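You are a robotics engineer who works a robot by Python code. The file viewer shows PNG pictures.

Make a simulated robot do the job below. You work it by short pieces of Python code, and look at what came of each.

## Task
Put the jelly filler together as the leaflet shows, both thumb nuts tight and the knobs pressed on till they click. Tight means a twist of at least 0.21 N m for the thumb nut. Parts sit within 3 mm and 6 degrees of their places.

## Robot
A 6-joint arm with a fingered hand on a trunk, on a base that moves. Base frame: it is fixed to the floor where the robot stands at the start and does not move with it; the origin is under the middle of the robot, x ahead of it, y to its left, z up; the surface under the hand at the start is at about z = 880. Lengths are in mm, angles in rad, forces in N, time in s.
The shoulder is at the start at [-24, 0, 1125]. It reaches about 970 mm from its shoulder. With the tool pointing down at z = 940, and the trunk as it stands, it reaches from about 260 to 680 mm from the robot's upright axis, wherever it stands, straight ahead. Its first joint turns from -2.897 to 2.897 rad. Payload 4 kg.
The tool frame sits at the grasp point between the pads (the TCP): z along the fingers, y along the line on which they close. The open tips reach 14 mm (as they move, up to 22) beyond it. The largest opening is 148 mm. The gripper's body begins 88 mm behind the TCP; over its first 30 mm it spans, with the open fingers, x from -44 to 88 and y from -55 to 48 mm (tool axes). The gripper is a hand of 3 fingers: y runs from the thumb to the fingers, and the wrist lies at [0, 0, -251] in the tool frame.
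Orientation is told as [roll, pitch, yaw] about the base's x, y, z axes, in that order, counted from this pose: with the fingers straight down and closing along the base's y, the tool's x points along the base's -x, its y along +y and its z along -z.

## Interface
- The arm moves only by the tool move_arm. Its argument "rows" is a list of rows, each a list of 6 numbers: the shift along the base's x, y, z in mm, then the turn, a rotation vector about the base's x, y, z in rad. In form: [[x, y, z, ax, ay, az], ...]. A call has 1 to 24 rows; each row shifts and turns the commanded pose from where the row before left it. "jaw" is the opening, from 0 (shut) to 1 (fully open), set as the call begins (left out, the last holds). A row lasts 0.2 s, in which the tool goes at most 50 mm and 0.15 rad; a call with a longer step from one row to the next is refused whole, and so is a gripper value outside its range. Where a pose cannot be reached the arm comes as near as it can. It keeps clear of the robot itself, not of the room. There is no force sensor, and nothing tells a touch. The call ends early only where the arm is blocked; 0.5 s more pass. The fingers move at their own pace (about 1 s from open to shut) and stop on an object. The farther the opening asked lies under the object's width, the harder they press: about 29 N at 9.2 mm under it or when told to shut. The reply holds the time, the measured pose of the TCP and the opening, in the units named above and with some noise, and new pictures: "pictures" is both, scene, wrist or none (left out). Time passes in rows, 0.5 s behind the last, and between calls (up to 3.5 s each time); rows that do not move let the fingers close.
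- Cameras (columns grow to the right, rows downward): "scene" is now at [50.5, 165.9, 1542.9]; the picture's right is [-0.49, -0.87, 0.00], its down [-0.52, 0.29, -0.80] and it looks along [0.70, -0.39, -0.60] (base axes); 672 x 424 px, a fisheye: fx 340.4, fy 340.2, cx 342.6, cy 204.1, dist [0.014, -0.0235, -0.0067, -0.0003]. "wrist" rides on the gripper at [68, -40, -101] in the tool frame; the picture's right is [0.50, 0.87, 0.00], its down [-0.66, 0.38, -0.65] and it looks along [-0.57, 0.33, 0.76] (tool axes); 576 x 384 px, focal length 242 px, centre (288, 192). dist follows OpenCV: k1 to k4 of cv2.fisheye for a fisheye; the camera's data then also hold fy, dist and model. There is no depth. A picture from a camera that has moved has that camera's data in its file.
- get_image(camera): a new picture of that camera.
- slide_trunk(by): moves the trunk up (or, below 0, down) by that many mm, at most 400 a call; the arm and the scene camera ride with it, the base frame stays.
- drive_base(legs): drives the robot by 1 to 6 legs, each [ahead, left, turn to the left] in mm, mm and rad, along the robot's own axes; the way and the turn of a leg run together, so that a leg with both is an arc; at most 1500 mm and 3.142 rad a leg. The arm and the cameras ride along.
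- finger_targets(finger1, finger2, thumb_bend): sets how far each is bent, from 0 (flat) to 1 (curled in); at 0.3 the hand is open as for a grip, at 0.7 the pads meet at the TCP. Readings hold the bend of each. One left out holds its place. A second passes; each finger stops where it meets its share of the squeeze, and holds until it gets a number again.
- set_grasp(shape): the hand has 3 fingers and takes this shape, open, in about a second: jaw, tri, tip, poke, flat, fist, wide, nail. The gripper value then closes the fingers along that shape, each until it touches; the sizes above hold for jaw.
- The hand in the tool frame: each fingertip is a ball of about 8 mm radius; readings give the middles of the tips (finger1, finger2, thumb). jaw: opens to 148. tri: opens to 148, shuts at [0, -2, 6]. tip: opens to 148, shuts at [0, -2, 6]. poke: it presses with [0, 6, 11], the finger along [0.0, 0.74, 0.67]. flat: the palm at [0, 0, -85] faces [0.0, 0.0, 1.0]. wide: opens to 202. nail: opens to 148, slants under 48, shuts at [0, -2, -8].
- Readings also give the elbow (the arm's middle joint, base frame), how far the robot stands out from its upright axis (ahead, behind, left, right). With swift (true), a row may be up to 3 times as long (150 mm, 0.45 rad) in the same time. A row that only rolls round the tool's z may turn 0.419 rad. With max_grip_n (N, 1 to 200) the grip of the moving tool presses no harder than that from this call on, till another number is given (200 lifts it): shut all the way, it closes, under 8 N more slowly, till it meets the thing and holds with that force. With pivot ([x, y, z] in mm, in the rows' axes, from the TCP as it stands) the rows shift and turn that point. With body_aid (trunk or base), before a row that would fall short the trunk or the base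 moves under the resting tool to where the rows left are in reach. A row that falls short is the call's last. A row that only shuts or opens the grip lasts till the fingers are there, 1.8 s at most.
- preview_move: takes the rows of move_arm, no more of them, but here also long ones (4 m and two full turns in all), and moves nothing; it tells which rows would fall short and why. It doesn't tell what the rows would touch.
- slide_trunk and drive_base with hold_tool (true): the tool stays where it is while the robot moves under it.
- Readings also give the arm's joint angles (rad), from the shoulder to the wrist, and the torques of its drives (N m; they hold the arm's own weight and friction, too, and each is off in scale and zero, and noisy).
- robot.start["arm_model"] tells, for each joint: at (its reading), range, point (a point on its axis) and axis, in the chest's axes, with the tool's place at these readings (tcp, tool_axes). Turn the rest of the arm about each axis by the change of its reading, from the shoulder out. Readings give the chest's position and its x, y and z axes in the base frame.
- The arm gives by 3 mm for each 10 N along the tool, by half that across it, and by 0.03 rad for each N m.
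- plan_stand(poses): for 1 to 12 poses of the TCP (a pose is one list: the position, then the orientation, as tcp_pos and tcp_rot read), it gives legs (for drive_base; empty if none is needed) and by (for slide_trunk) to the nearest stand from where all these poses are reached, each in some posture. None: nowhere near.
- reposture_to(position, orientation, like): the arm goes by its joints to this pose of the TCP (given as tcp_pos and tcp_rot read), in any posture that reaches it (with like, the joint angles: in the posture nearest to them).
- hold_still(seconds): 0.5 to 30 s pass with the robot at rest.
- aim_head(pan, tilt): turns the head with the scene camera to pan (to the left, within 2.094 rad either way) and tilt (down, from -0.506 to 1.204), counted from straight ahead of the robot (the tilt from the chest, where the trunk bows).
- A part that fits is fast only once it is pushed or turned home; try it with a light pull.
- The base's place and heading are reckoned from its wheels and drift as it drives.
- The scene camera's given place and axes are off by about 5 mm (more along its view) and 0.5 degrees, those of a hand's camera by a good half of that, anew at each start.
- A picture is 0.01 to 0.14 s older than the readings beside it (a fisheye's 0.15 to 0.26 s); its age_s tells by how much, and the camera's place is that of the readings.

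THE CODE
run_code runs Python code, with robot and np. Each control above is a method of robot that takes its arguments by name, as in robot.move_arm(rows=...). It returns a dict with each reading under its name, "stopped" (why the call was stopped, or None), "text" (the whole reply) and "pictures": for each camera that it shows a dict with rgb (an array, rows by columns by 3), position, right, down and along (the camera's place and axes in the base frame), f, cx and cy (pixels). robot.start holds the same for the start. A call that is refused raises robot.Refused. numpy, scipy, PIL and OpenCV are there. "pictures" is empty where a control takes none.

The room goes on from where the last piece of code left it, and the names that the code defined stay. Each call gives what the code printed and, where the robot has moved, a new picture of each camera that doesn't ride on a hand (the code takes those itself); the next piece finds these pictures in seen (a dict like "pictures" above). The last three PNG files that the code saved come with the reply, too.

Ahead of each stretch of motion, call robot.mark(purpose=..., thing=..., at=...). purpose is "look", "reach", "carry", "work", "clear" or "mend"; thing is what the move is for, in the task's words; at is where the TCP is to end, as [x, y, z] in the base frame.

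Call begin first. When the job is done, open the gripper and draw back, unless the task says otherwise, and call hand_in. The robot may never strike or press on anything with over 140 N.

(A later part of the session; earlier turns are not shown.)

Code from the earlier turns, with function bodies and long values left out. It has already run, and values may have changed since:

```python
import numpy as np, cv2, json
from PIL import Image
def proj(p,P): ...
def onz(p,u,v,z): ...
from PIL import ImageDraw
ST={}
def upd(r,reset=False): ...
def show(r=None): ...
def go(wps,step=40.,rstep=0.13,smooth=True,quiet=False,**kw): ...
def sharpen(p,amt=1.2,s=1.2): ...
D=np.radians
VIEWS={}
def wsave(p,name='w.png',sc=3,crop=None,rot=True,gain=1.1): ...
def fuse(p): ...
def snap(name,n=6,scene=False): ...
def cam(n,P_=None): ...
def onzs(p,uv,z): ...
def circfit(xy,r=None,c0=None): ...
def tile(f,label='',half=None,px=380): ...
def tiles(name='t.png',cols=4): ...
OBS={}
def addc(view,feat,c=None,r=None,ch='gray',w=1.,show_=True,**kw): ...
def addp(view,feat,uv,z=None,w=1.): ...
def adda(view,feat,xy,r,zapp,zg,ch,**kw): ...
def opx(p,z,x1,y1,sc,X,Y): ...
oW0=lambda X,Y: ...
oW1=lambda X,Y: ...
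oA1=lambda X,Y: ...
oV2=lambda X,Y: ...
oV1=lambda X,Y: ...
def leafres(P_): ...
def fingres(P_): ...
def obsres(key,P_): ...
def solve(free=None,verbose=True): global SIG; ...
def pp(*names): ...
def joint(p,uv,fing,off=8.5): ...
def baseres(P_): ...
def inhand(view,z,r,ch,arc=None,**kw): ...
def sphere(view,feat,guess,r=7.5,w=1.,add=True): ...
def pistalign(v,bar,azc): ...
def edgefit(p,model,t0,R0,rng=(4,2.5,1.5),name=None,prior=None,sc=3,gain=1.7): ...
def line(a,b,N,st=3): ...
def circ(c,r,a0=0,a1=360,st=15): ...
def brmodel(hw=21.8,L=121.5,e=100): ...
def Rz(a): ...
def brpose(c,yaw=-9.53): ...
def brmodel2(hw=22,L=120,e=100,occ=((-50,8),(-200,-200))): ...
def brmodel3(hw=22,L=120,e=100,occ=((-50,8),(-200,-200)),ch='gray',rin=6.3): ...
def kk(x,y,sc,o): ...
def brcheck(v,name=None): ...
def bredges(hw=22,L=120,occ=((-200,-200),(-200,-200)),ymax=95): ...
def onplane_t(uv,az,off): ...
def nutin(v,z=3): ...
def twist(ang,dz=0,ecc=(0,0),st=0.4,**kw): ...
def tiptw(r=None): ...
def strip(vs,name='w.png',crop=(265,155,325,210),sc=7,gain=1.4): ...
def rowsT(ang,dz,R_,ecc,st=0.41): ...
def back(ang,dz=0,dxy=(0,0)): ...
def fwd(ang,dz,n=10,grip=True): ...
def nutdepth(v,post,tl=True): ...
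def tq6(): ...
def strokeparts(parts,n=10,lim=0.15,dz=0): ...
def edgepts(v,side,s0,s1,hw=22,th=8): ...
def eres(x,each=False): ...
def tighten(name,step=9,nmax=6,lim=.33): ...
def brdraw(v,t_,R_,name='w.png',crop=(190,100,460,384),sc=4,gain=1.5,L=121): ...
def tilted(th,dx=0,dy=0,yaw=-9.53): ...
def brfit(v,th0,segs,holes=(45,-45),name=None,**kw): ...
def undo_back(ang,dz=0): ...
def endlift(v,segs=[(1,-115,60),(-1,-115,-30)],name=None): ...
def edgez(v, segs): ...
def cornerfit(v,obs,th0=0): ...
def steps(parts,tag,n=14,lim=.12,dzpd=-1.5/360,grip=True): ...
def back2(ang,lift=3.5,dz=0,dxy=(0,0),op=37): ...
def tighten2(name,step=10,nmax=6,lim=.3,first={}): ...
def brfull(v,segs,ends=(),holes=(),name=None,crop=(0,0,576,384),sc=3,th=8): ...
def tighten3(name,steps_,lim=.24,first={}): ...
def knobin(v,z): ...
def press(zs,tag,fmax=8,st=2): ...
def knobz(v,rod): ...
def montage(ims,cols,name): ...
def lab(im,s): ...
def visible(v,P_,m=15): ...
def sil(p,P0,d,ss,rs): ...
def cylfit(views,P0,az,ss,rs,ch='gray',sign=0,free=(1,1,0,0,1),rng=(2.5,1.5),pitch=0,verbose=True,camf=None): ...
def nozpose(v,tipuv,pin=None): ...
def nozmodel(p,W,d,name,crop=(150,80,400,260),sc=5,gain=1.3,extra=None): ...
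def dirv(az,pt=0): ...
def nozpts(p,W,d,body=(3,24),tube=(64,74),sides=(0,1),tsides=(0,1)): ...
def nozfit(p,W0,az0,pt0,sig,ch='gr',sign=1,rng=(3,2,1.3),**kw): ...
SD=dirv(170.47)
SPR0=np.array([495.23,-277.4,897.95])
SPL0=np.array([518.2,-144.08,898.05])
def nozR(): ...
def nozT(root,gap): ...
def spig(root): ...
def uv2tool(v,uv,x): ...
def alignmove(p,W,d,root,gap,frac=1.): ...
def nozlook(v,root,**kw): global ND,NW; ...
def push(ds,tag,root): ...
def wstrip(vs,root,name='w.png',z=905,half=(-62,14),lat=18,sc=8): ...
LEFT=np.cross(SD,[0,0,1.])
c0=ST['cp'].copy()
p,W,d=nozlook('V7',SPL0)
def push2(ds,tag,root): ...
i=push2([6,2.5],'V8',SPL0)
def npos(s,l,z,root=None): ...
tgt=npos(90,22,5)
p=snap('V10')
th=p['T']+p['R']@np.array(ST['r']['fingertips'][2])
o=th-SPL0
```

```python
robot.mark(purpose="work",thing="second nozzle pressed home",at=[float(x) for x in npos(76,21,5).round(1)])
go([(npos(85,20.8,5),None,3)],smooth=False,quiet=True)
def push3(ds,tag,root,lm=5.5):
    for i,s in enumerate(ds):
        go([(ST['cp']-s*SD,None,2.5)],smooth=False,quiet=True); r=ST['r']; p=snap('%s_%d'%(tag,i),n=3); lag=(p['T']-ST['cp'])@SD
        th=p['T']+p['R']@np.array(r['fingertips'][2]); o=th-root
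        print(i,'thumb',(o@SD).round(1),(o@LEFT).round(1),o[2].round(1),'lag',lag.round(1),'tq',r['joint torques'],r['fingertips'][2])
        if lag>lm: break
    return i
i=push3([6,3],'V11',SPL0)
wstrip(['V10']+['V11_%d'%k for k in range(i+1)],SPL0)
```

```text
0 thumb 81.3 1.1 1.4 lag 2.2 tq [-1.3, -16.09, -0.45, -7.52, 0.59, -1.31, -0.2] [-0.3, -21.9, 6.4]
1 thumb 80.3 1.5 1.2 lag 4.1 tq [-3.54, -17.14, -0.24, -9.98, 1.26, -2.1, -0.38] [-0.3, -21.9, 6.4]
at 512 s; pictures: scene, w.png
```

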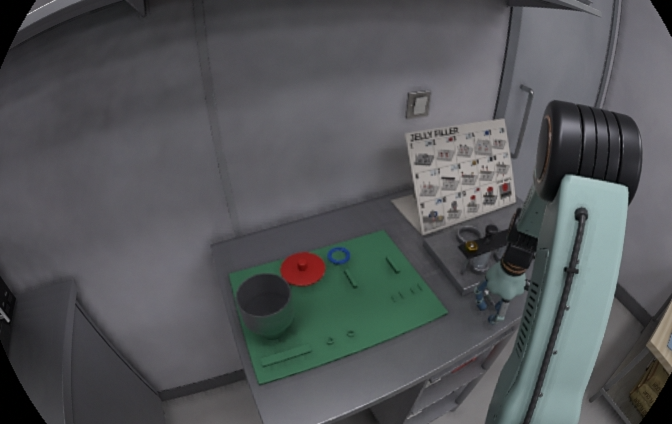

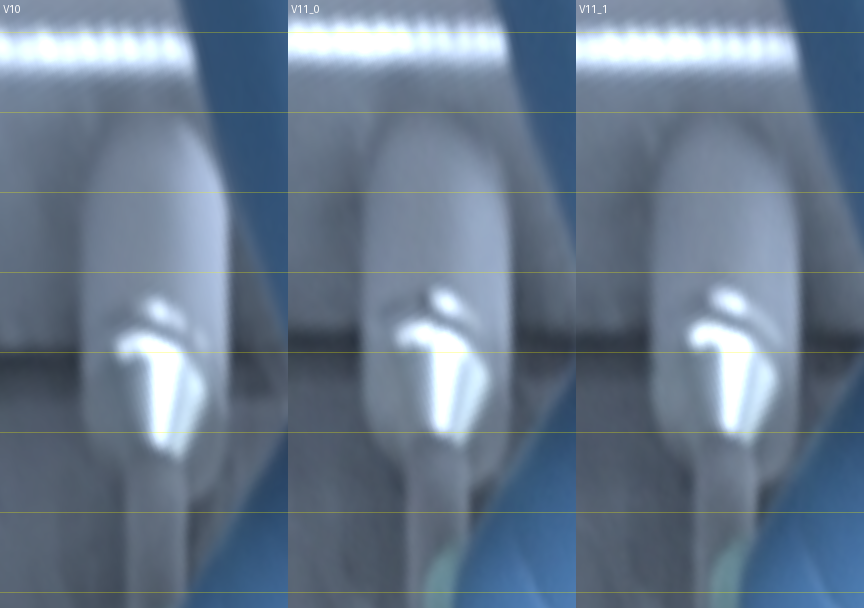

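```python
def zoomroot(v,root,sc=12,half=(28,32),s=18,g=None):
    q=cam(v); u=proj(q,root+s*SD); a=np.asarray(sharpen(q,.8)['rgb'],np.float32)
    M=np.array([[1/sc,0,u[0]-half[0]],[0,1/sc,u[1]-half[1]]])
    im=cv2.warpAffine(a,M,(2*half[0]*sc,2*half[1]*sc),flags=cv2.INTER_CUBIC|cv2.WARP_INVERSE_MAP)
    gr=im.mean(2); lo,hi=np.percentile(gr,[2,93]); im=np.clip((im-lo)/(hi-lo)*230+10,0,255).astype(np.uint8)
    im=Image.fromarray(im); ImageDraw.Draw(im).text((4,4),v,fill=(255,255,0)); return im
montage([zoomroot(v,r_,sc=8) for v,r_ in [('T19',SPR0),('T20',SPR0),('T23_0',SPR0),('V9',SPL0),('V10',SPL0),('V11_1',SPL0)]],3,'a.png')
```

```text
at 512 s; pictures: a.png
```

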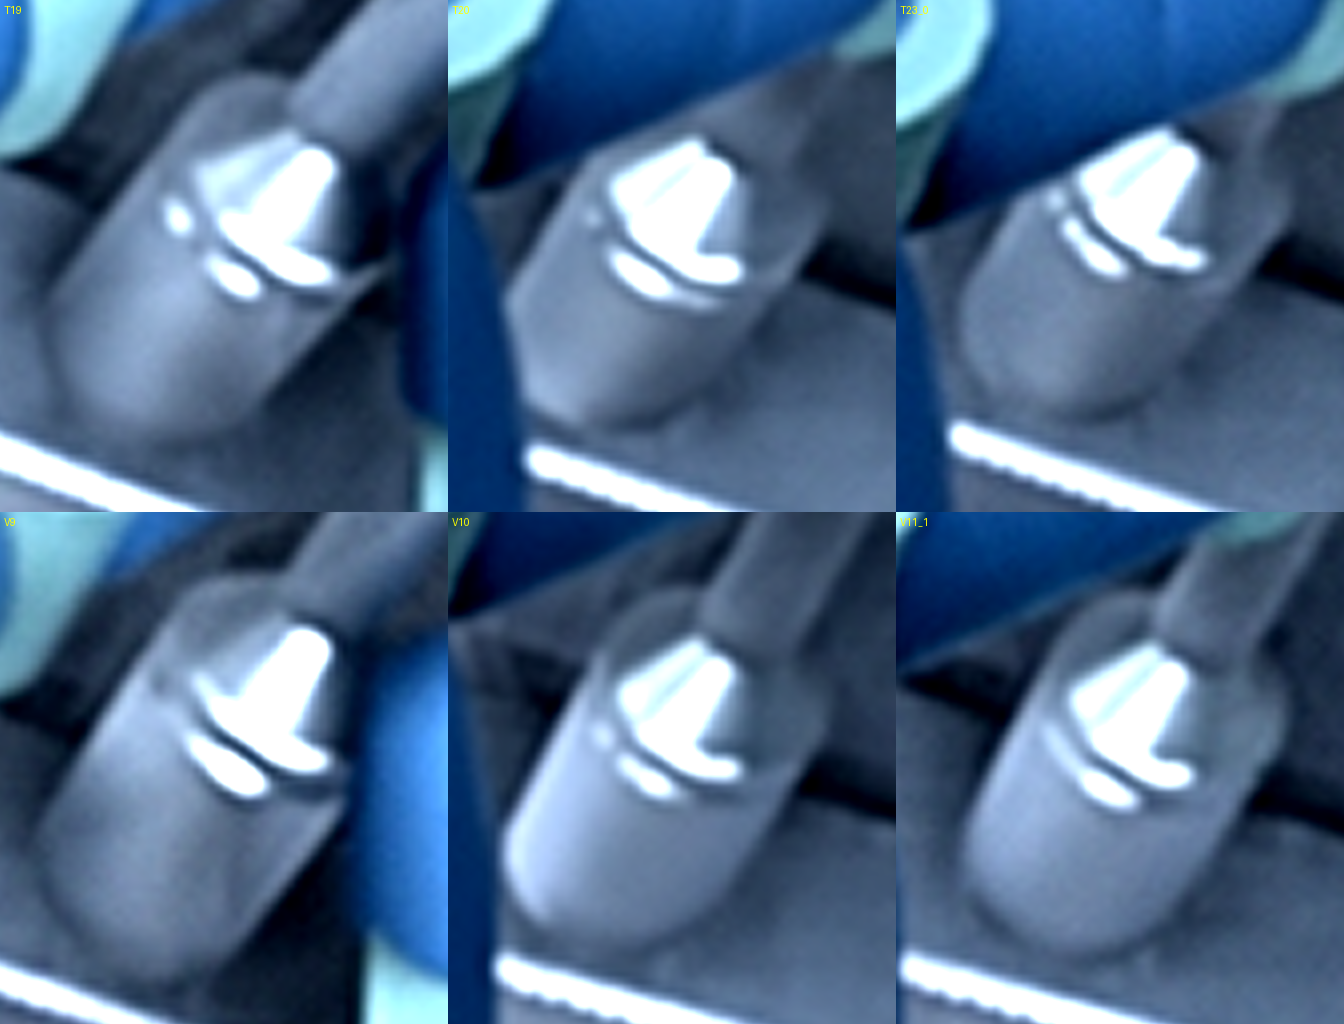

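```python
i=push3([2.5],'V12',SPL0)
g=npos(58,2.2,5)
robot.mark(purpose="reach",thing="second nozzle, for a light pull",at=[float(x) for x in g.round(1)])
go([(npos(90,21,5),None,10),(npos(90,3,5),None,12),(g,None,14)],smooth=False)
p=snap('V13'); o=p['T']-SPL0; print(o@SD,o@LEFT,o[2])
wstrip(['V12_0','V13'],SPL0); wsave(p,'a.png',3,(150,60,420,300),gain=1.5)
```

```text
0 thumb 80.1 1.8 1.0 lag 6.2 tq [-5.6, -18.05, -0.23, -11.96, 1.87, -3.17, -0.43] [-0.3, -21.9, 6.4]
t 514.1 stop None pos [463.6, -132.0, 904.1] rot [-0.003, 0.003, -0.177] w 28.6 | cmd [461.4, -132.3, 903.0] [-0.0, 0.005, -0.178]
   q [0.942, 0.534, 0.0, 1.89, 0.171, 0.646, -2.466] tq [2.32, -16.34, -0.07, -4.84, -0.04, -0.14, -0.11] tips [[19.3, 10.8, 5.6], [-19.6, 11.1, 5.8], [-0.3, -21.9, 6.4]]
55.90811425698028 3.414501684236104 6.197144562725725
at 514 s; pictures: scene, w.png, a.png
```

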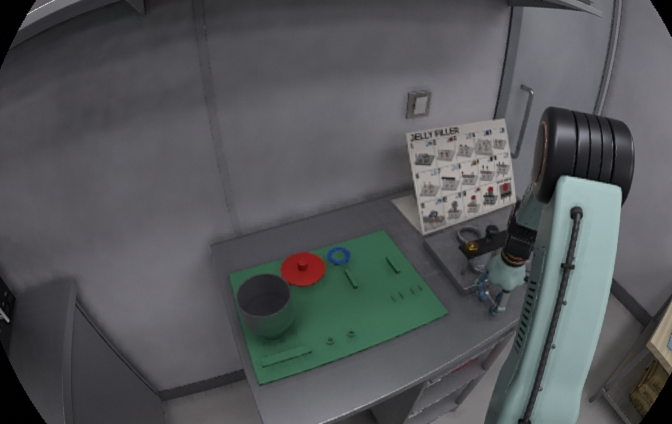

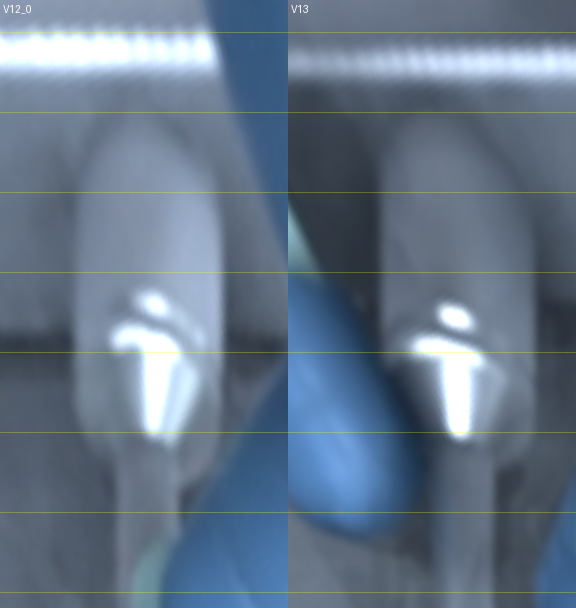

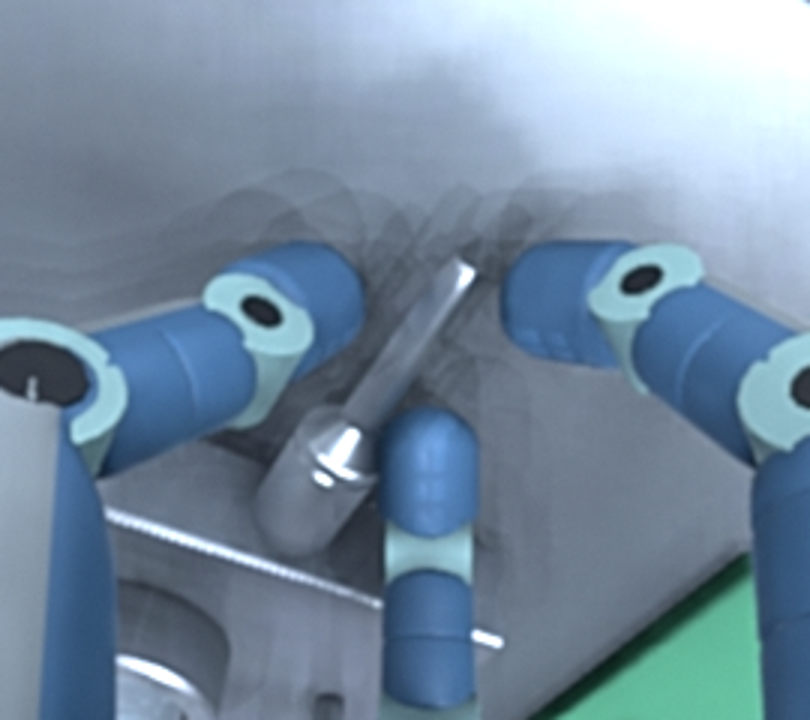

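```python
robot.mark(purpose="work",thing="light pull on the second nozzle",at=[float(x) for x in (ST['cp']+6*SD).round(1)])
r=robot.finger_targets(finger1=.685,finger2=.685,thumb_bend=.695); upd(r); show(r)
p=snap('V14',n=3)
i=push2([-4,-2],'V15',SPL0)
wstrip(['V13','V14']+['V15_%d'%k for k in range(i+1)],SPL0)
```

```text
t 515.4 stop None pos [463.1, -132.0, 904.5] rot [-0.003, 0.001, -0.177] w 5.0 | cmd [461.4, -132.3, 903.0] [-0.0, 0.005, -0.178]
   q [0.942, 0.532, 0.0, 1.892, 0.171, 0.646, -2.466] tq [1.19, -15.29, 0.09, -4.68, 0.02, -0.02, -0.12] tips [[8.9, 7.0, 5.6], [-9.0, 6.6, 6.1], [-0.3, -11.4, 6.0]]
0 T [ 459.2 -130.2  905.1] s 60.5 lag -1.5 tq [1.92, -16.55, -0.31, -5.02, -0.07, -0.09, -0.08] [[8.9, 7.0, 5.6], [-9.0, 6.6, 6.1], [-0.3, -11.4, 6.0]]
1 T [ 458.2 -130.2  904.4] s 61.5 lag -2.5 tq [1.3, -16.18, 0.08, -5.36, -0.2, 0.09, -0.03] [[11.3, 6.9, 6.1], [-10.7, 7.0, 5.8], [0.7, -12.4, 7.4]]
at 517 s; pictures: scene, w.png
```

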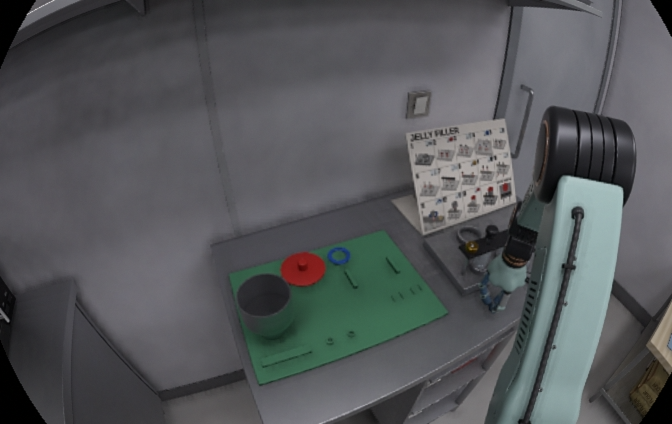

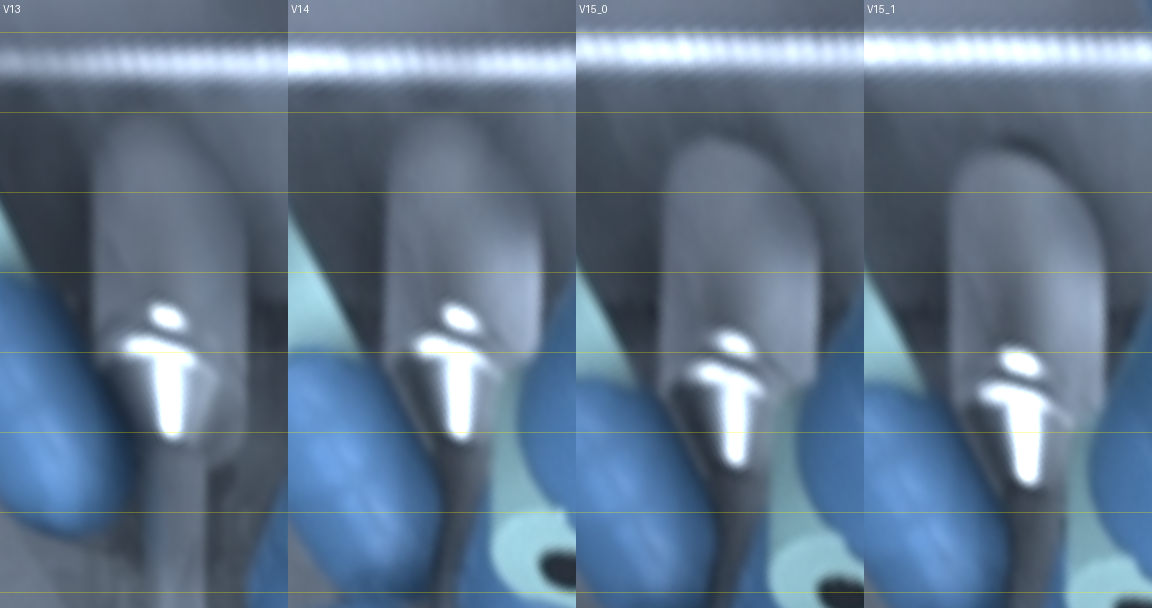

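```python
A_=np.array([765,-143,886.]); B_=np.array([725,-560,886.]); eu=(B_-A_)/np.linalg.norm(B_-A_); nb=np.cross(eu,[0,0,-1.]); nb*=np.sign(nb[0]); ev=nb*np.cos(D(62))+np.array([0,0,np.sin(D(62))])
LW=np.linalg.norm(B_-A_); LH=(1145-886)/np.sin(D(62)); print(LW,LH)
def lp(u,v): return A_+np.asarray(u)[...,None]*eu+(LH-np.asarray(v))[...,None]*ev
def rank(u,v):
    out=[]
    for k in VIEWS:
        if k.endswith('_s'): continue
        try: q=cam(k)
        except Exception as e: continue
        P=lp(np.array([u,u+10,u]),np.array([v,v,v+10]))
        if (P[0]-q['position'])@q['along']<30: continue
        uv=proj(q,P)
        if not(20<uv[0,0]<556 and 15<uv[0,1]<369): continue
        J=(uv[1:]-uv[0])/10; out.append((np.linalg.svd(J)[1].min().round(2),k,uv[0].round()))
    return sorted(out,key=lambda t:-t[0])
for uv in[(370,160),(60,240),(210,160)]: print(uv,rank(*uv)[:10])
print([k for k in VIEWS if k.endswith('_s')])
print(type(OBS),list(OBS.keys())[:80] if isinstance(OBS,dict) else len(OBS))
```

```text
418.9140723346496 293.3356431284612
(370, 160) [(np.float64(1.14), 'W2', array([ 79., 144.])), (np.float64(1.0), 'W3', array([127., 188.])), (np.float64(0.78), 'Q12_0', array([117., 334.])), (np.float64(0.68), 'Q12_2', array([527., 319.])), (np.float64(0.57), 'Q12_1', array([313., 354.])), (np.float64(0.53), 'H1', array([267., 368.])), (np.float64(0.52), 'K1', array([266., 356.])), (np.float64(0.52), 'M3', array([264., 361.])), (np.float64(0.52), 'M4', array([265., 362.])), (np.float64(0.5), 'E3', array([267., 339.]))]
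(60, 240) [(np.float64(1.38), 'W2', array([506.,  29.])), (np.float64(1.15), 'P7', array([ 22., 141.])), (np.float64(1.14), 'P6', array([ 23., 140.])), (np.float64(1.12), 'P5', array([ 27., 137.])), (np.float64(1.11), 'E6', array([556., 109.])), (np.float64(1.11), 'J1', array([ 24., 227.])), (np.float64(1.11), 'S4', array([555.,  98.])), (np.float64(1.08), 'M7', array([547., 105.])), (np.float64(1.08), 'P4', array([ 37., 130.])), (np.float64(1.07), 'B2', array([505., 317.]))]
(210, 160) [(np.float64(1.28), 'W2', array([284., 146.])), (np.float64(1.03), 'Q6', array([ 42., 292.])), (np.float64(1.02), 'Q7', array([ 46., 287.])), (np.float64(1.01), 'W3', array([288., 190.])), (np.float64(1.01), 'Q5', array([ 47., 284.])), (np.float64(1.0), 'Q4', array([ 50., 279.])), (np.float64(0.96), 'K4', array([ 33., 294.])), (np.float64(0.91), 'B5', array([ 44., 279.])), (np.float64(0.9), 'H4', array([ 48., 275.])), (np.float64(0.9), 'K6', array([ 48., 275.]))]
['V1_s', 'V2_s', 'A1_s', 'A2_s']
<class 'dict'> [('A1', 'seat1'), ('W1', 'seat1'), ('W0', 'seat1'), ('A1', 'nut1'), ('A1', 'nut2'), ('W1', 'nut1'), ('A1', 'lid'), ('W1', 'lid'), ('W0', 'lid'), ('A1', 'bar1'), ('W1', 'bar1'), ('W0', 'bar1'), ('V1', 'sL'), ('V1', 'sR'), ('V1', 'sH'), ('V1', 'pL'), ('V2', 'sL'), ('V2', 'sR'), ('V2', 'sH'), ('W0', 'bh1'), ('W1', 'bh1'), ('W0', 'bh2'), ('W1', 'bh2'), ('A1', 'bh2'), ('W0', 'bh4'), ('W1', 'bh4'), ('V2', 'bh4'), ('W1', 'matBR'), ('A1', 'matBR'), ('W0', 'matFL'), ('W1', 'matFL'), ('W0', 'brFL'), ('W1', 'brFL'), ('A1', 'brFL'), ('W1', 'brBR'), ('V2', 'brBR'), ('W0', 'ball1'), ('W1', 'ball1'), ('A1', 'ball1'), ('V1', 'plBL'), ('V2', 'plBL'), ('V1', 'pLtop'), ('V2', 'pLtop'), ('V1', 'pRbot'), ('V2', 'pRbot'), ('V1', 'plFR'), ('V2', 'plFR'), ('W1', 'pist2top'), ('V2', 'pist2top'), ('A1', 'pist2top'),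 ('A2', 'seat1'), ('A2', 'nut2'), ('A1', 'knob1'), ('A2', 'knob1'), ('A2', 'bh2'), ('A2', 'ball1'), ('A2', 'matBR'), ('A3', 'seat1'), ('A3', 'knob1'), ('A3', 'bh2'), ('A4', 'seat1'), ('A4', 'bh2'), ('B1', 'sL'), ('B1', 'sR'), ('B1', 'plFR'), ('B1', 'pRtop'), ('V1', 'pRtop'), ('B3', 'sR'), ('B3', 'sL'), ('C1', 'seat2'), ('W1', 'seat2'), ('C1', 'ball2'), ('W1', 'ball2'), ('C1', 'matBL'), ('W1', 'matBL'), ('C2', 'seat2'), ('C2', 'ball2'), ('C2', 'matBL'), ('B5', 'sR'), ('B5', 'sL')]
at 517 s; pictures: none, as the robot has not moved
```

View /tmp/l1.png

```text
The path /tmp/l1.png does not exist. Please provide a valid path.
```

```python
for k in [k for k in OBS if k[0] in('V1','V2')]: OBS.pop(k)
def leaf(v,u0=0,u1=430,v0=-10,v1=300,sc=3.2,sh=.8):
    q=cam(v); uu,vv=np.meshgrid(np.arange(u0,u1,1/sc),np.arange(v0,v1,1/sc)); uv=proj(q,lp(uu,vv)).astype(np.float32)
    a=np.asarray(sharpen(q,sh)['rgb'],np.float32); im=cv2.remap(a,uv[...,0],uv[...,1],cv2.INTER_LANCZOS4)
    return Image.fromarray(np.clip(im*245/np.percentile(im,90),0,255).astype(np.uint8))
leaf('W2').save('a.png'); leaf('W3').save('b.png')
```

```text
at 517 s; pictures: a.png, b.png
```

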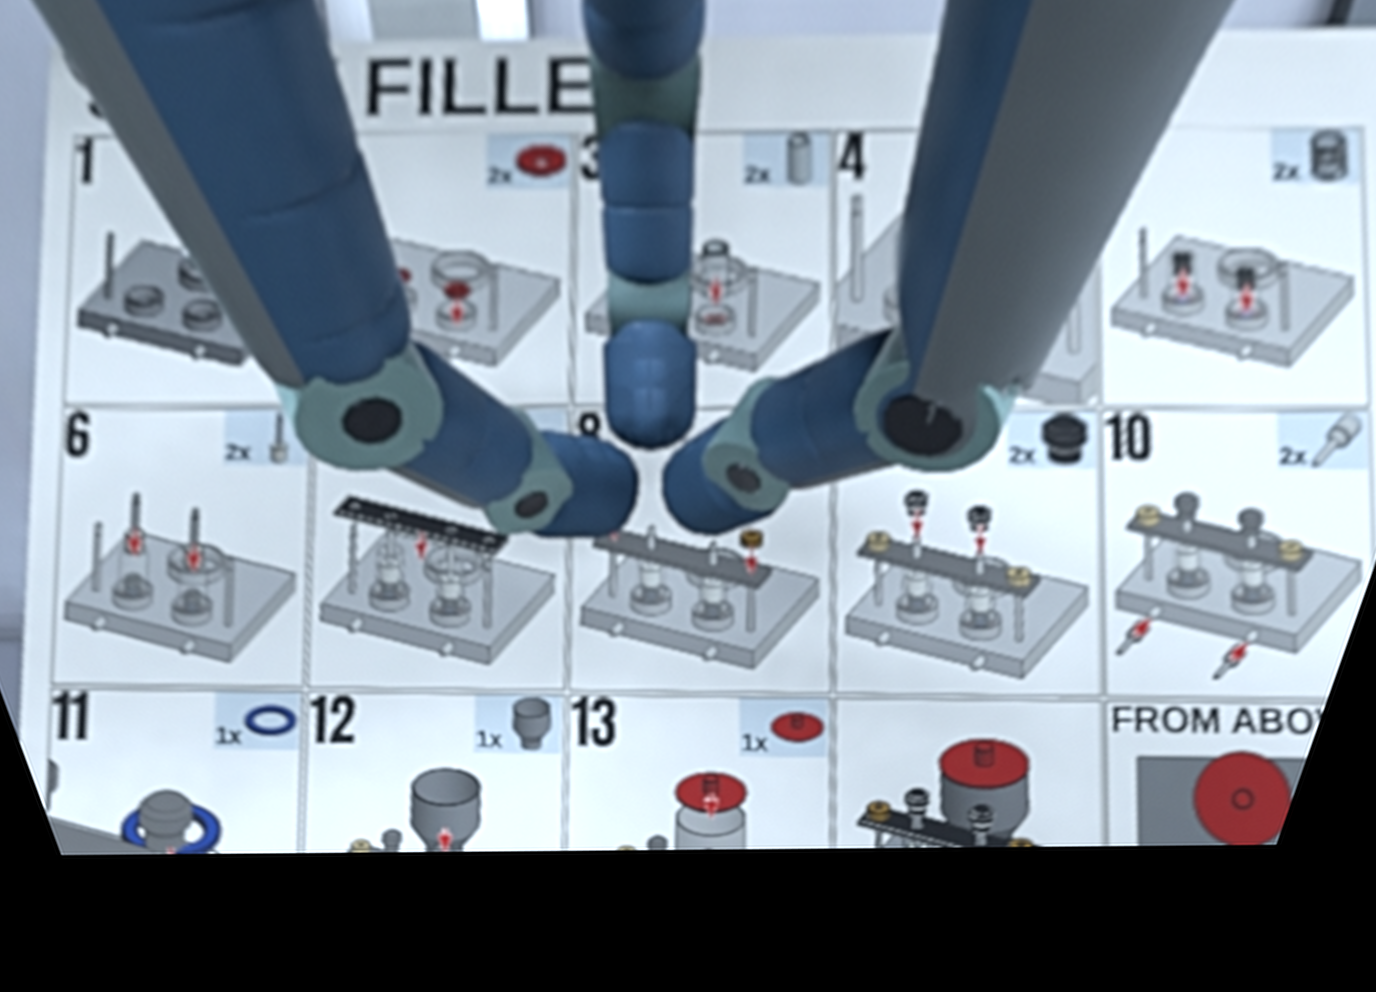

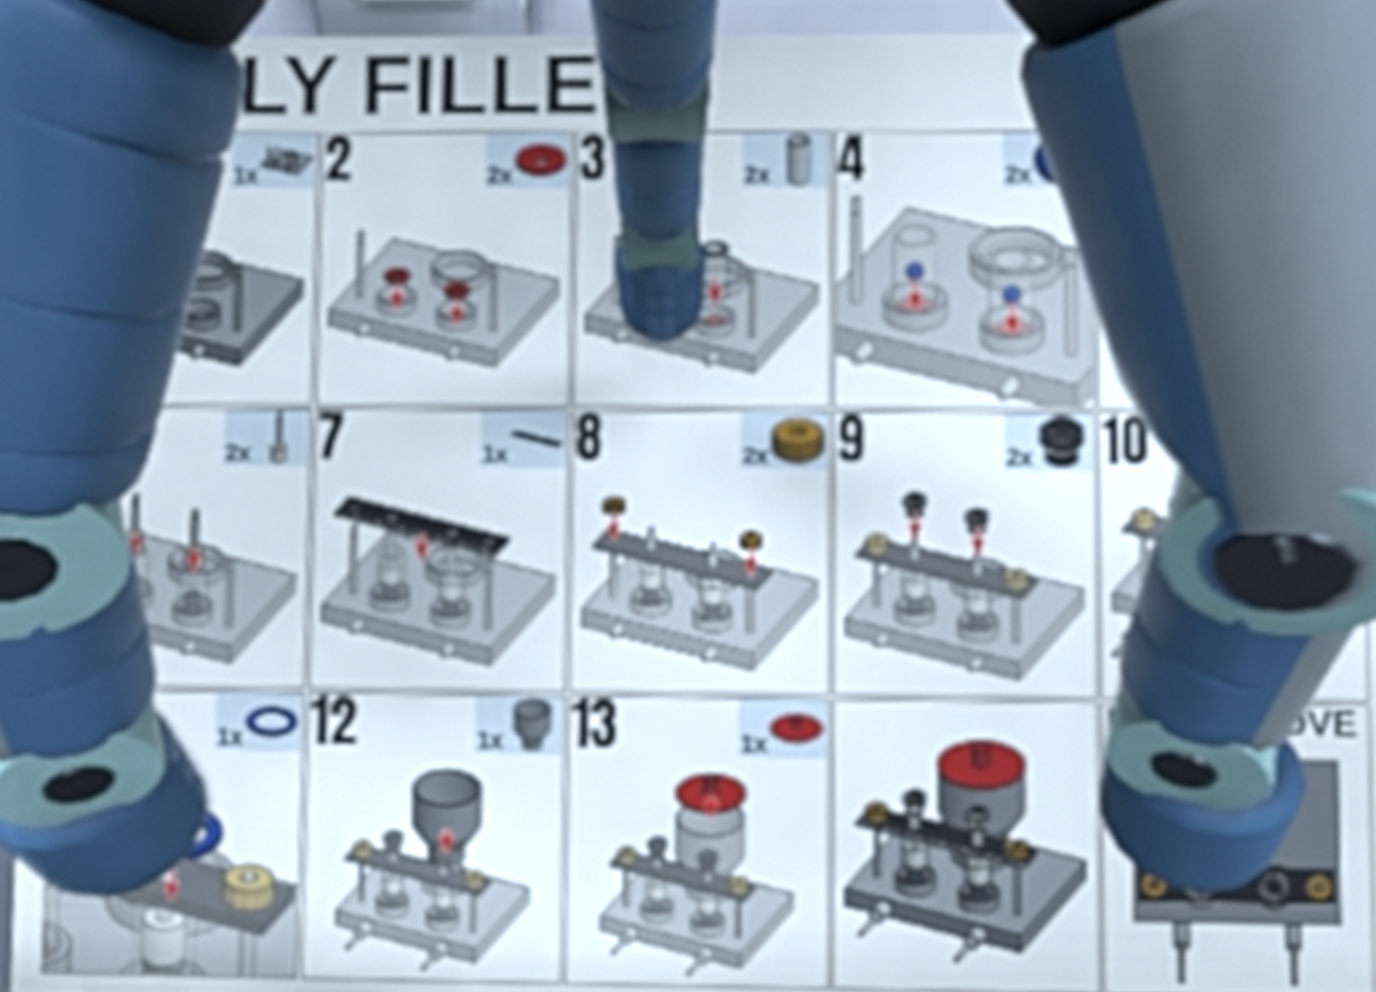

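```python
robot.mark(purpose="work",thing="second nozzle slid home",at=[float(x) for x in (ST['cp']-11.5*SD).round(1)])
i=push2([11.5],'V16',SPL0)
wstrip(['V13','V15_1','V16_0'],SPL0)
```

```text
0 T [ 468.1 -131.4  906.1] s 51.5 lag -1.0 tq [0.13, -15.06, -0.02, -5.79, 0.34, -0.3, -0.03] [[12.4, 6.1, 7.3], [-10.2, 6.6, 6.9], [0.0, -13.0, 8.0]]
at 518 s; pictures: scene, w.png
```

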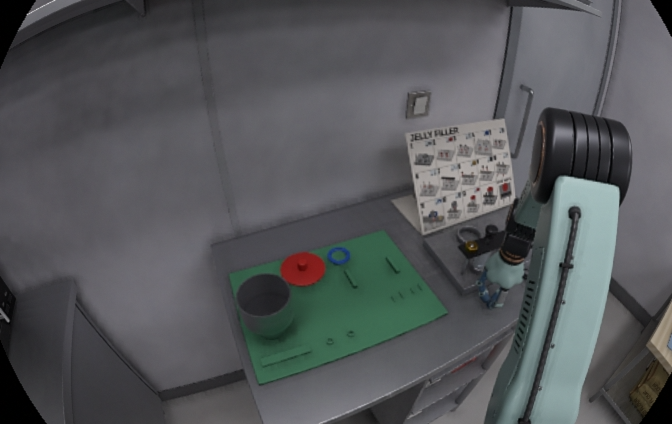

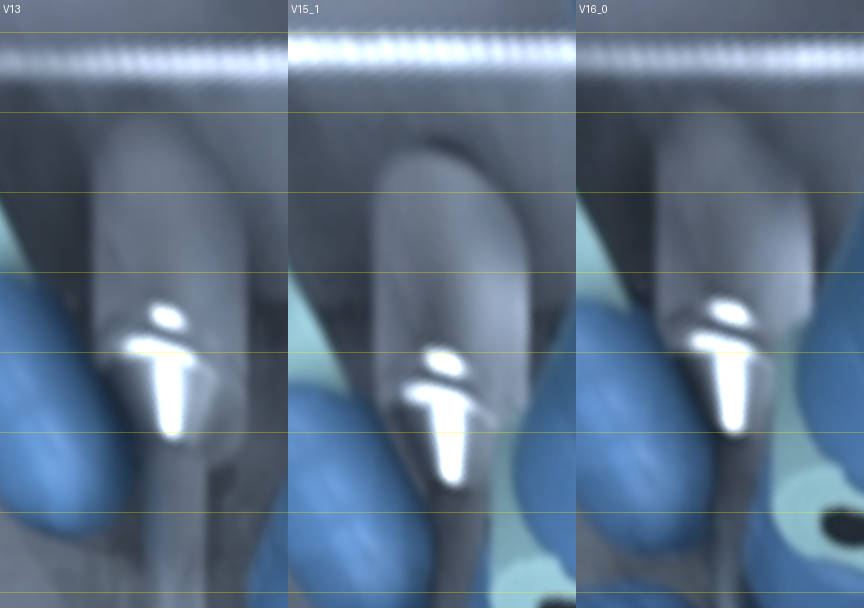

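```python
up=npos(66,3,92)
robot.mark(purpose="clear",thing="second nozzle",at=[float(x) for x in up.round(1)])
go([(ST['cp']+1.0*SD,None,.5)],smooth=False,jaw=28/148,max_grip_n=200,quiet=True); show(ST['r'])
p=snap('V17',n=3)
go([(ST['cp']+[0,0,25]+2*SD,None,12),(up,None,30)])
p=snap('V18'); wsave(p,'a.png',2,gain=1.3)
wstrip(['V16_0','V17','V18'],SPL0)
print(ST['r']['text'][-900:])
```

```text
t 519.1 stop None pos [468.3, -132.0, 905.3] rot [-0.003, 0.001, -0.177] w 28.2 | cmd [465.8, -133.1, 903.0] [-0.0, 0.005, -0.178]
   q [0.935, 0.539, 0.0, 1.878, 0.169, 0.653, -2.457] tq [1.89, -16.44, -0.13, -5.47, -0.09, -0.25, -0.02] tips [[19.3, 10.9, 5.6], [-17.7, 11.6, 6.3], [0.0, -24.1, 5.8]]
t 520.8 stop None pos [456.2, -129.1, 992.3] rot [-0.002, -0.001, -0.176] w 28.9 | cmd [453.6, -130.2, 990.0] [-0.0, 0.005, -0.178]
   q [0.974, 0.368, 0.0, 1.864, 0.143, 0.838, -2.456] tq [1.25, -14.13, 0.19, -6.62, -0.17, 0.0, -0.08] tips [[19.6, 11.0, 5.8], [-19.4, 10.4, 6.1], [0.5, -21.7, 5.4]]
time_s: 520.8
tcp_pos: [456.2, -129.1, 992.3]
tcp_rot: [-0.002, -0.001, -0.176]
gripper_width: 28.9
shape: tri
bend: [0.62, 0.63, 0.62]
fingertips: [[19.6, 11.0, 5.8], [-19.4, 10.4, 6.1], [0.5, -21.7, 5.4]]
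joint angles: [0.974, 0.368, 0.0, 1.864, 0.143, 0.838, -2.456]
joint torques: [1.25, -14.13, 0.19, -6.62, -0.17, 0.0, -0.08]
elbow: [310.9, 115.8, 1446.3]
joints allow a turn about the tool's z of: [5.411, -0.524]
trunk travel left (down, up): [-275.0, 42.0]
robot x, y, heading: [198.6, 256.1, 0.003]
stands out: [318.0, 278.0, 364.0, 453.0]
chest position: [146.0, 258.4, 1129.5]
chest axes: [[0.9912, 0.0022, -0.1322], [-0.0022, 1.0, 0.0], [0.1322, 0.0003, 0.9912]]
head pan, tilt: [-0.513, 0.644]
at 521 s; pictures: scene, a.png, w.png
```

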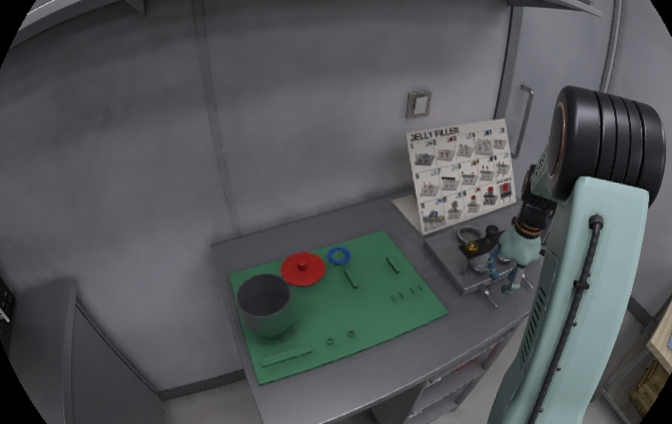

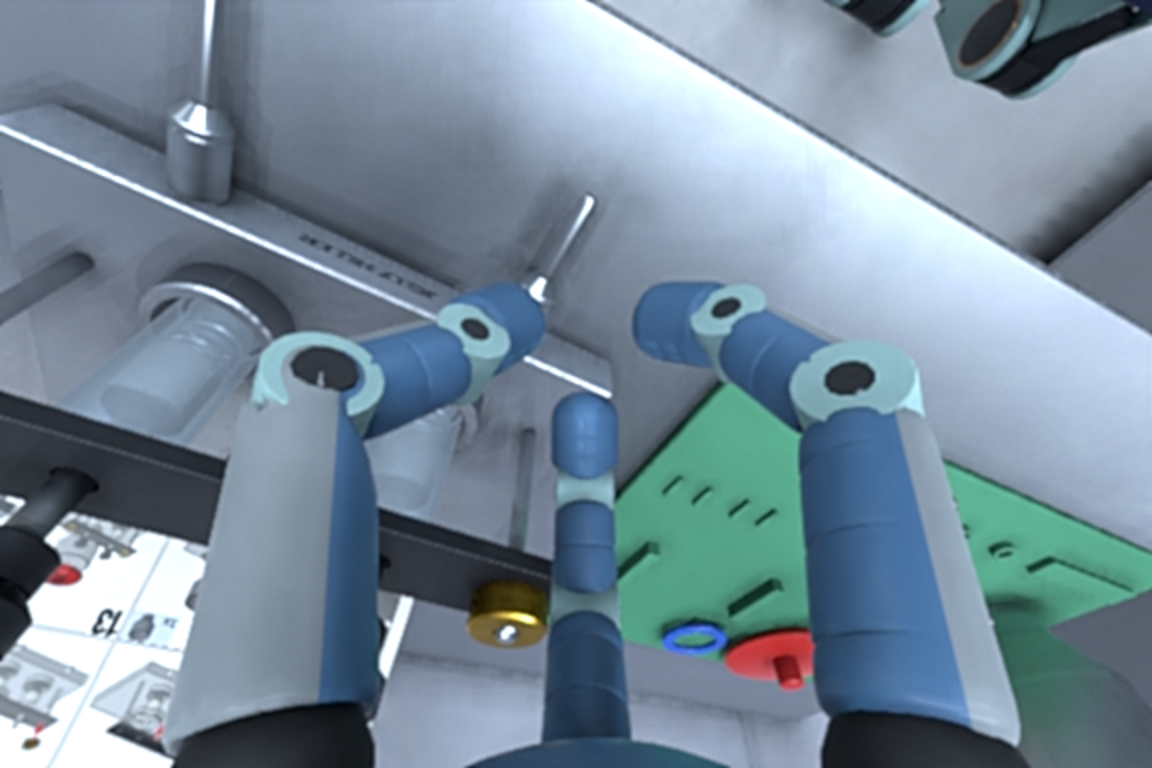

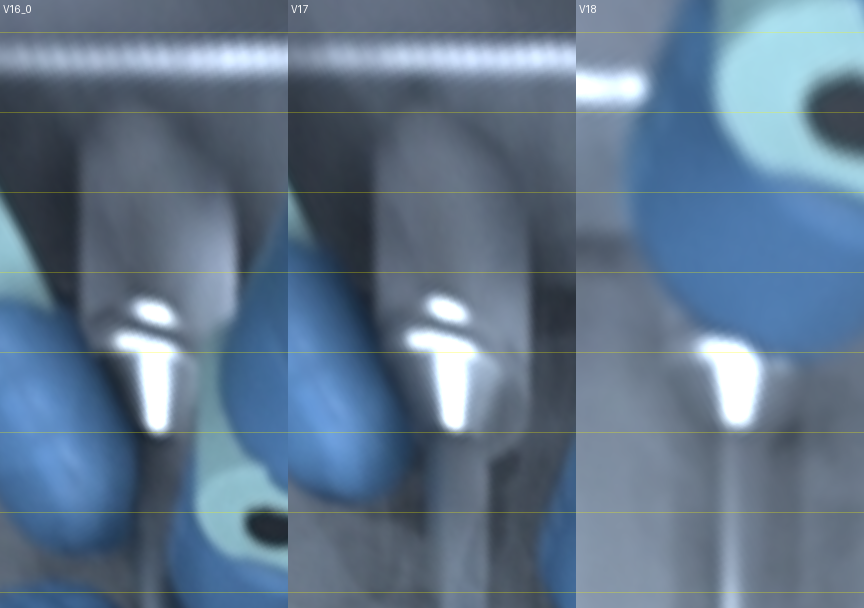

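```python
wstrip(['V18'],SPR0,name='a.png',half=(-85,14),sc=8); wstrip(['V18'],SPL0,name='b.png',half=(-85,14),sc=8)
montage([Image.open('a.png').copy(),Image.open('b.png').copy(),zoomroot('V18',SPR0,sc=12,half=(28,33),s=10)],3,'w.png')
# table front edge
for u in [(590,2),(1150,334)]:
    P=onz(p,np.array(u)/2,885); print(P.round(1), ((P-SPL0)@SD).round(1))
print(robot.plan_stand(poses=[[798,112,905,0,0,0],[798,213,915,0,0,0],[672,350,1010,0,0,0],[653,-235,1100,0,0,0],[653,-235,935,0,0,0]]))
```

```text
Traceback (most recent call last):
  File "code215", line 6, in <module>
    P=onz(p,np.array(u)/2,885); print(P.round(1), ((P-SPL0)@SD).round(1))
TypeError: onz() missing 1 required positional argument: 'z'
at 521 s; pictures: a.png, b.png
```

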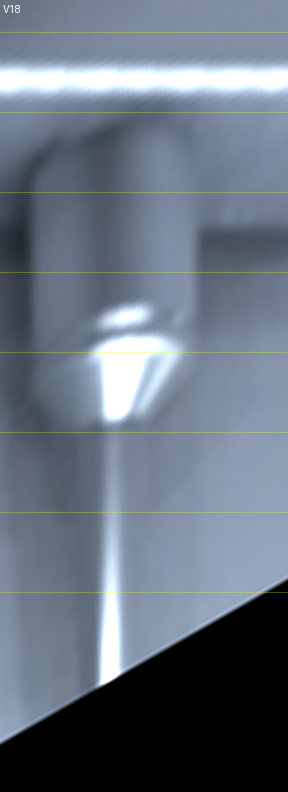

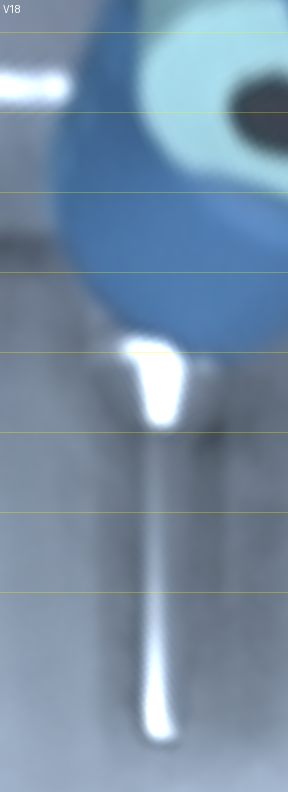

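```python
for u in [(590,2),(1150,334)]:
    P=onz(p,u[0]/2,u[1]/2,885); print(P.round(1), ((P-SPL0)@SD).round(1))
print(robot.plan_stand(poses=[[798,112,905,0,0,0],[798,213,915,0,0,0],[672,350,1010,0,0,0],[653,-235,1100,0,0,0],[653,-235,935,0,0,0]]))
def best(P,n=10,mind=0):
    out=[]
    for k in VIEWS:
        if k.endswith('_s'): continue
        q=cam(k); v=np.array(P,float)-q['position']; z=v@q['along']
        if z<30: continue
        uv=proj(q,P)
        if 30<uv[0]<546 and 25<uv[1]<359: out.append((round(float(np.linalg.norm(v))),k,round(float(np.degrees(np.arcsin(-v[2]/np.linalg.norm(v))))),uv.round().astype(int).tolist()))
    return sorted(out)[:n]
print(best([798,112,899],16)); print(best([653,-235,920],40)); print(best([672,350,950],16)); print(best([798,213,905],12))
```

```text
[ 387.8 -153.5  885. ] 127.0
[412.9 159.7 885. ] 154.2
{'stopped': None, 'text': 'legs: [[-75.0, -150.0, 0.0], [0.0, 0.0, 1.571]]\nby: 0.0', 'legs': [[-75.0, -150.0, 0.0], [0.0, 0.0, 1.571]], 'by': 0.0, 'pictures': {}}
[(156, 'N5', 44, [485, 139]), (161, 'N2', 43, [475, 155]), (182, 'N6', 52, [450, 108]), (191, 'N4', 57, [423, 95]), (201, 'J2', 36, [489, 195]), (202, 'N1', 54, [428, 111]), (216, 'Q3', 49, [39, 59]), (219, 'J1', 42, [468, 168]), (231, 'A3', 24, [467, 322]), (231, 'J3', 45, [453, 154]), (241, 'A4', 21, [459, 298]), (241, 'A5', 21, [459, 299]), (241, 'A6', 21, [458, 298]), (254, 'A7', 27, [443, 264]), (255, 'A2', 29, [438, 258]), (294, 'R3', 23, [313, 312])]
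[(205, 'B4', 32, [163, 248]), (208, 'B2', 31, [414, 252]), (231, 'E5', 42, [418, 192]), (234, 'E2', 41, [396, 206]), (240, 'N11', 45, [373, 167]), (243, 'B1', 43, [390, 197]), (244, 'E4', 47, [405, 173]), (244, 'N10', 47, [370, 162]), (249, 'E1', 45, [387, 190]), (249, 'N9', 51, [378, 166]), (250, 'B3', 45, [386, 190]), (253, 'H3', 47, [194, 180]), (254, 'K5', 47, [195, 180]), (255, 'H1', 46, [387, 184]), (256, 'P34_2', 50, [470, 108]), (257, 'K2', 46, [385, 186]), (257, 'M8', 49, [399, 162]), (260, 'N8', 53, [374, 158]), (261, 'M3', 48, [382, 179]), (261, 'M4', 48, [382, 180]), (263, 'P24', 47, [453, 142]), (264, 'P23_0', 47, [453, 140]), (264, 'P34_1', 48, [455, 136]), (266, 'K4', 49, [201, 172]), (266, 'Q12_1', 47, [448, 146]), (268, 'N3', 59, [388, 141]), (268, 'P20', 45, [432, 164]), (268, 'P21', 45, [437, 162]), (269, 'P26', 46, [439, 159]), (270, 'K1', 49, [382, 175]), (270, 'P22', 45, [438, 161]), (270, 'P27', 46, [437, 158]), (271, 'P28', 46, [438, 157]), (271, 'P34_0', 46, [437, 159]), (277, 'S5_2', 53, [392, 144]), (278, 'N7', 55, [369, 148]), (278, 'S5_0', 53, [392, 145]), (278, 'S5_1', 53, [391, 145]), (279, 'B5', 51, [203, 162]), (279, 'E6', 53, [392, 147])]
[(174, 'Q2', 17, [462, 305]), (182, 'F2', 33, [165, 244]), (199, 'Q1', 32, [422, 228]), (216, 'Q3', 31, [421, 232]), (218, 'F1', 45, [192, 190]), (223, 'L4', 44, [403, 187]), (225, 'L5', 45, [400, 186]), (248, 'J4', 22, [365, 309]), (256, 'J5', 26, [362, 289]), (330, 'P1', 17, [302, 344]), (347, 'P3', 18, [308, 336]), (375, 'T7', 13, [499, 349]), (407, 'W1', 53, [291, 176]), (559, 'W0', 35, [315, 249]), (584, 'P19', 16, [349, 348]), (584, 'P25', 16, [352, 347])]
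[(165, 'Q2', 35, [128, 217]), (201, 'Q1', 48, [165, 162]), (210, 'Q3', 48, [184, 172]), (254, 'R3', 25, [406, 288]), (267, 'A1', 46, [480, 128]), (270, 'F2', 32, [372, 259]), (278, 'R2', 33, [390, 247]), (304, 'F1', 41, [360, 220]), (309, 'D2', 27, [410, 275]), (320, 'P2', 18, [130, 321]), (334, 'J4', 25, [200, 293]), (336, 'P1', 25, [148, 281])]
at 521 s; pictures: scene
```

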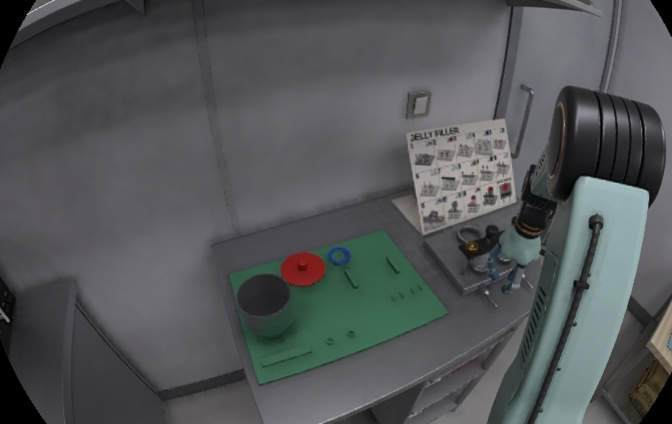

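```python
def look(v,P,half=45,px=440,gain=None,up=(0,0,1.),sh=.8,ret=False):
    """virtual camera aimed at P, upright"""
    q=cam(v) if isinstance(v,str) else v; P=np.array(P,float); a=P-q['position']; dist=np.linalg.norm(a); a/=dist; r_=np.cross(a,up); r_/=np.linalg.norm(r_); dn=np.cross(a,r_)
    g=(np.arange(px)+.5-px/2)*2*half/px; X=P+g[None,:,None]*r_+g[:,None,None]*dn; uv=proj(q,X).astype(np.float32)
    im=cv2.remap(np.asarray(sharpen(q,sh)['rgb'],np.float32),uv[...,0],uv[...,1],cv2.INTER_CUBIC); gain=gain or 225/np.percentile(im,97)
    im=Image.fromarray(np.clip(im*gain,0,255).astype(np.uint8)); ImageDraw.Draw(im).text((3,3),'%s el %.0f az %.0f d %.0f'%(q.get('name',''),np.degrees(np.arcsin(-a[2])),np.degrees(np.arctan2(a[1],a[0])),dist),fill=(255,255,0))
    vc=dict(position=q['position'],right=r_,down=dn,along=a,f=dist*px/2/half,cx=px/2-.5,cy=px/2-.5)
    return (im,vc) if ret else im
montage([look(v,[798,112,898]) for v in ['N5','N2','N6','N4','J2','A4']],3,'a.png')
montage([look(v,[653,-235.3,922],half=52) for v in ['B4','B2','E5','N11','N9','N3']],3,'b.png')
```

```text
at 521 s; pictures: a.png, b.png
```

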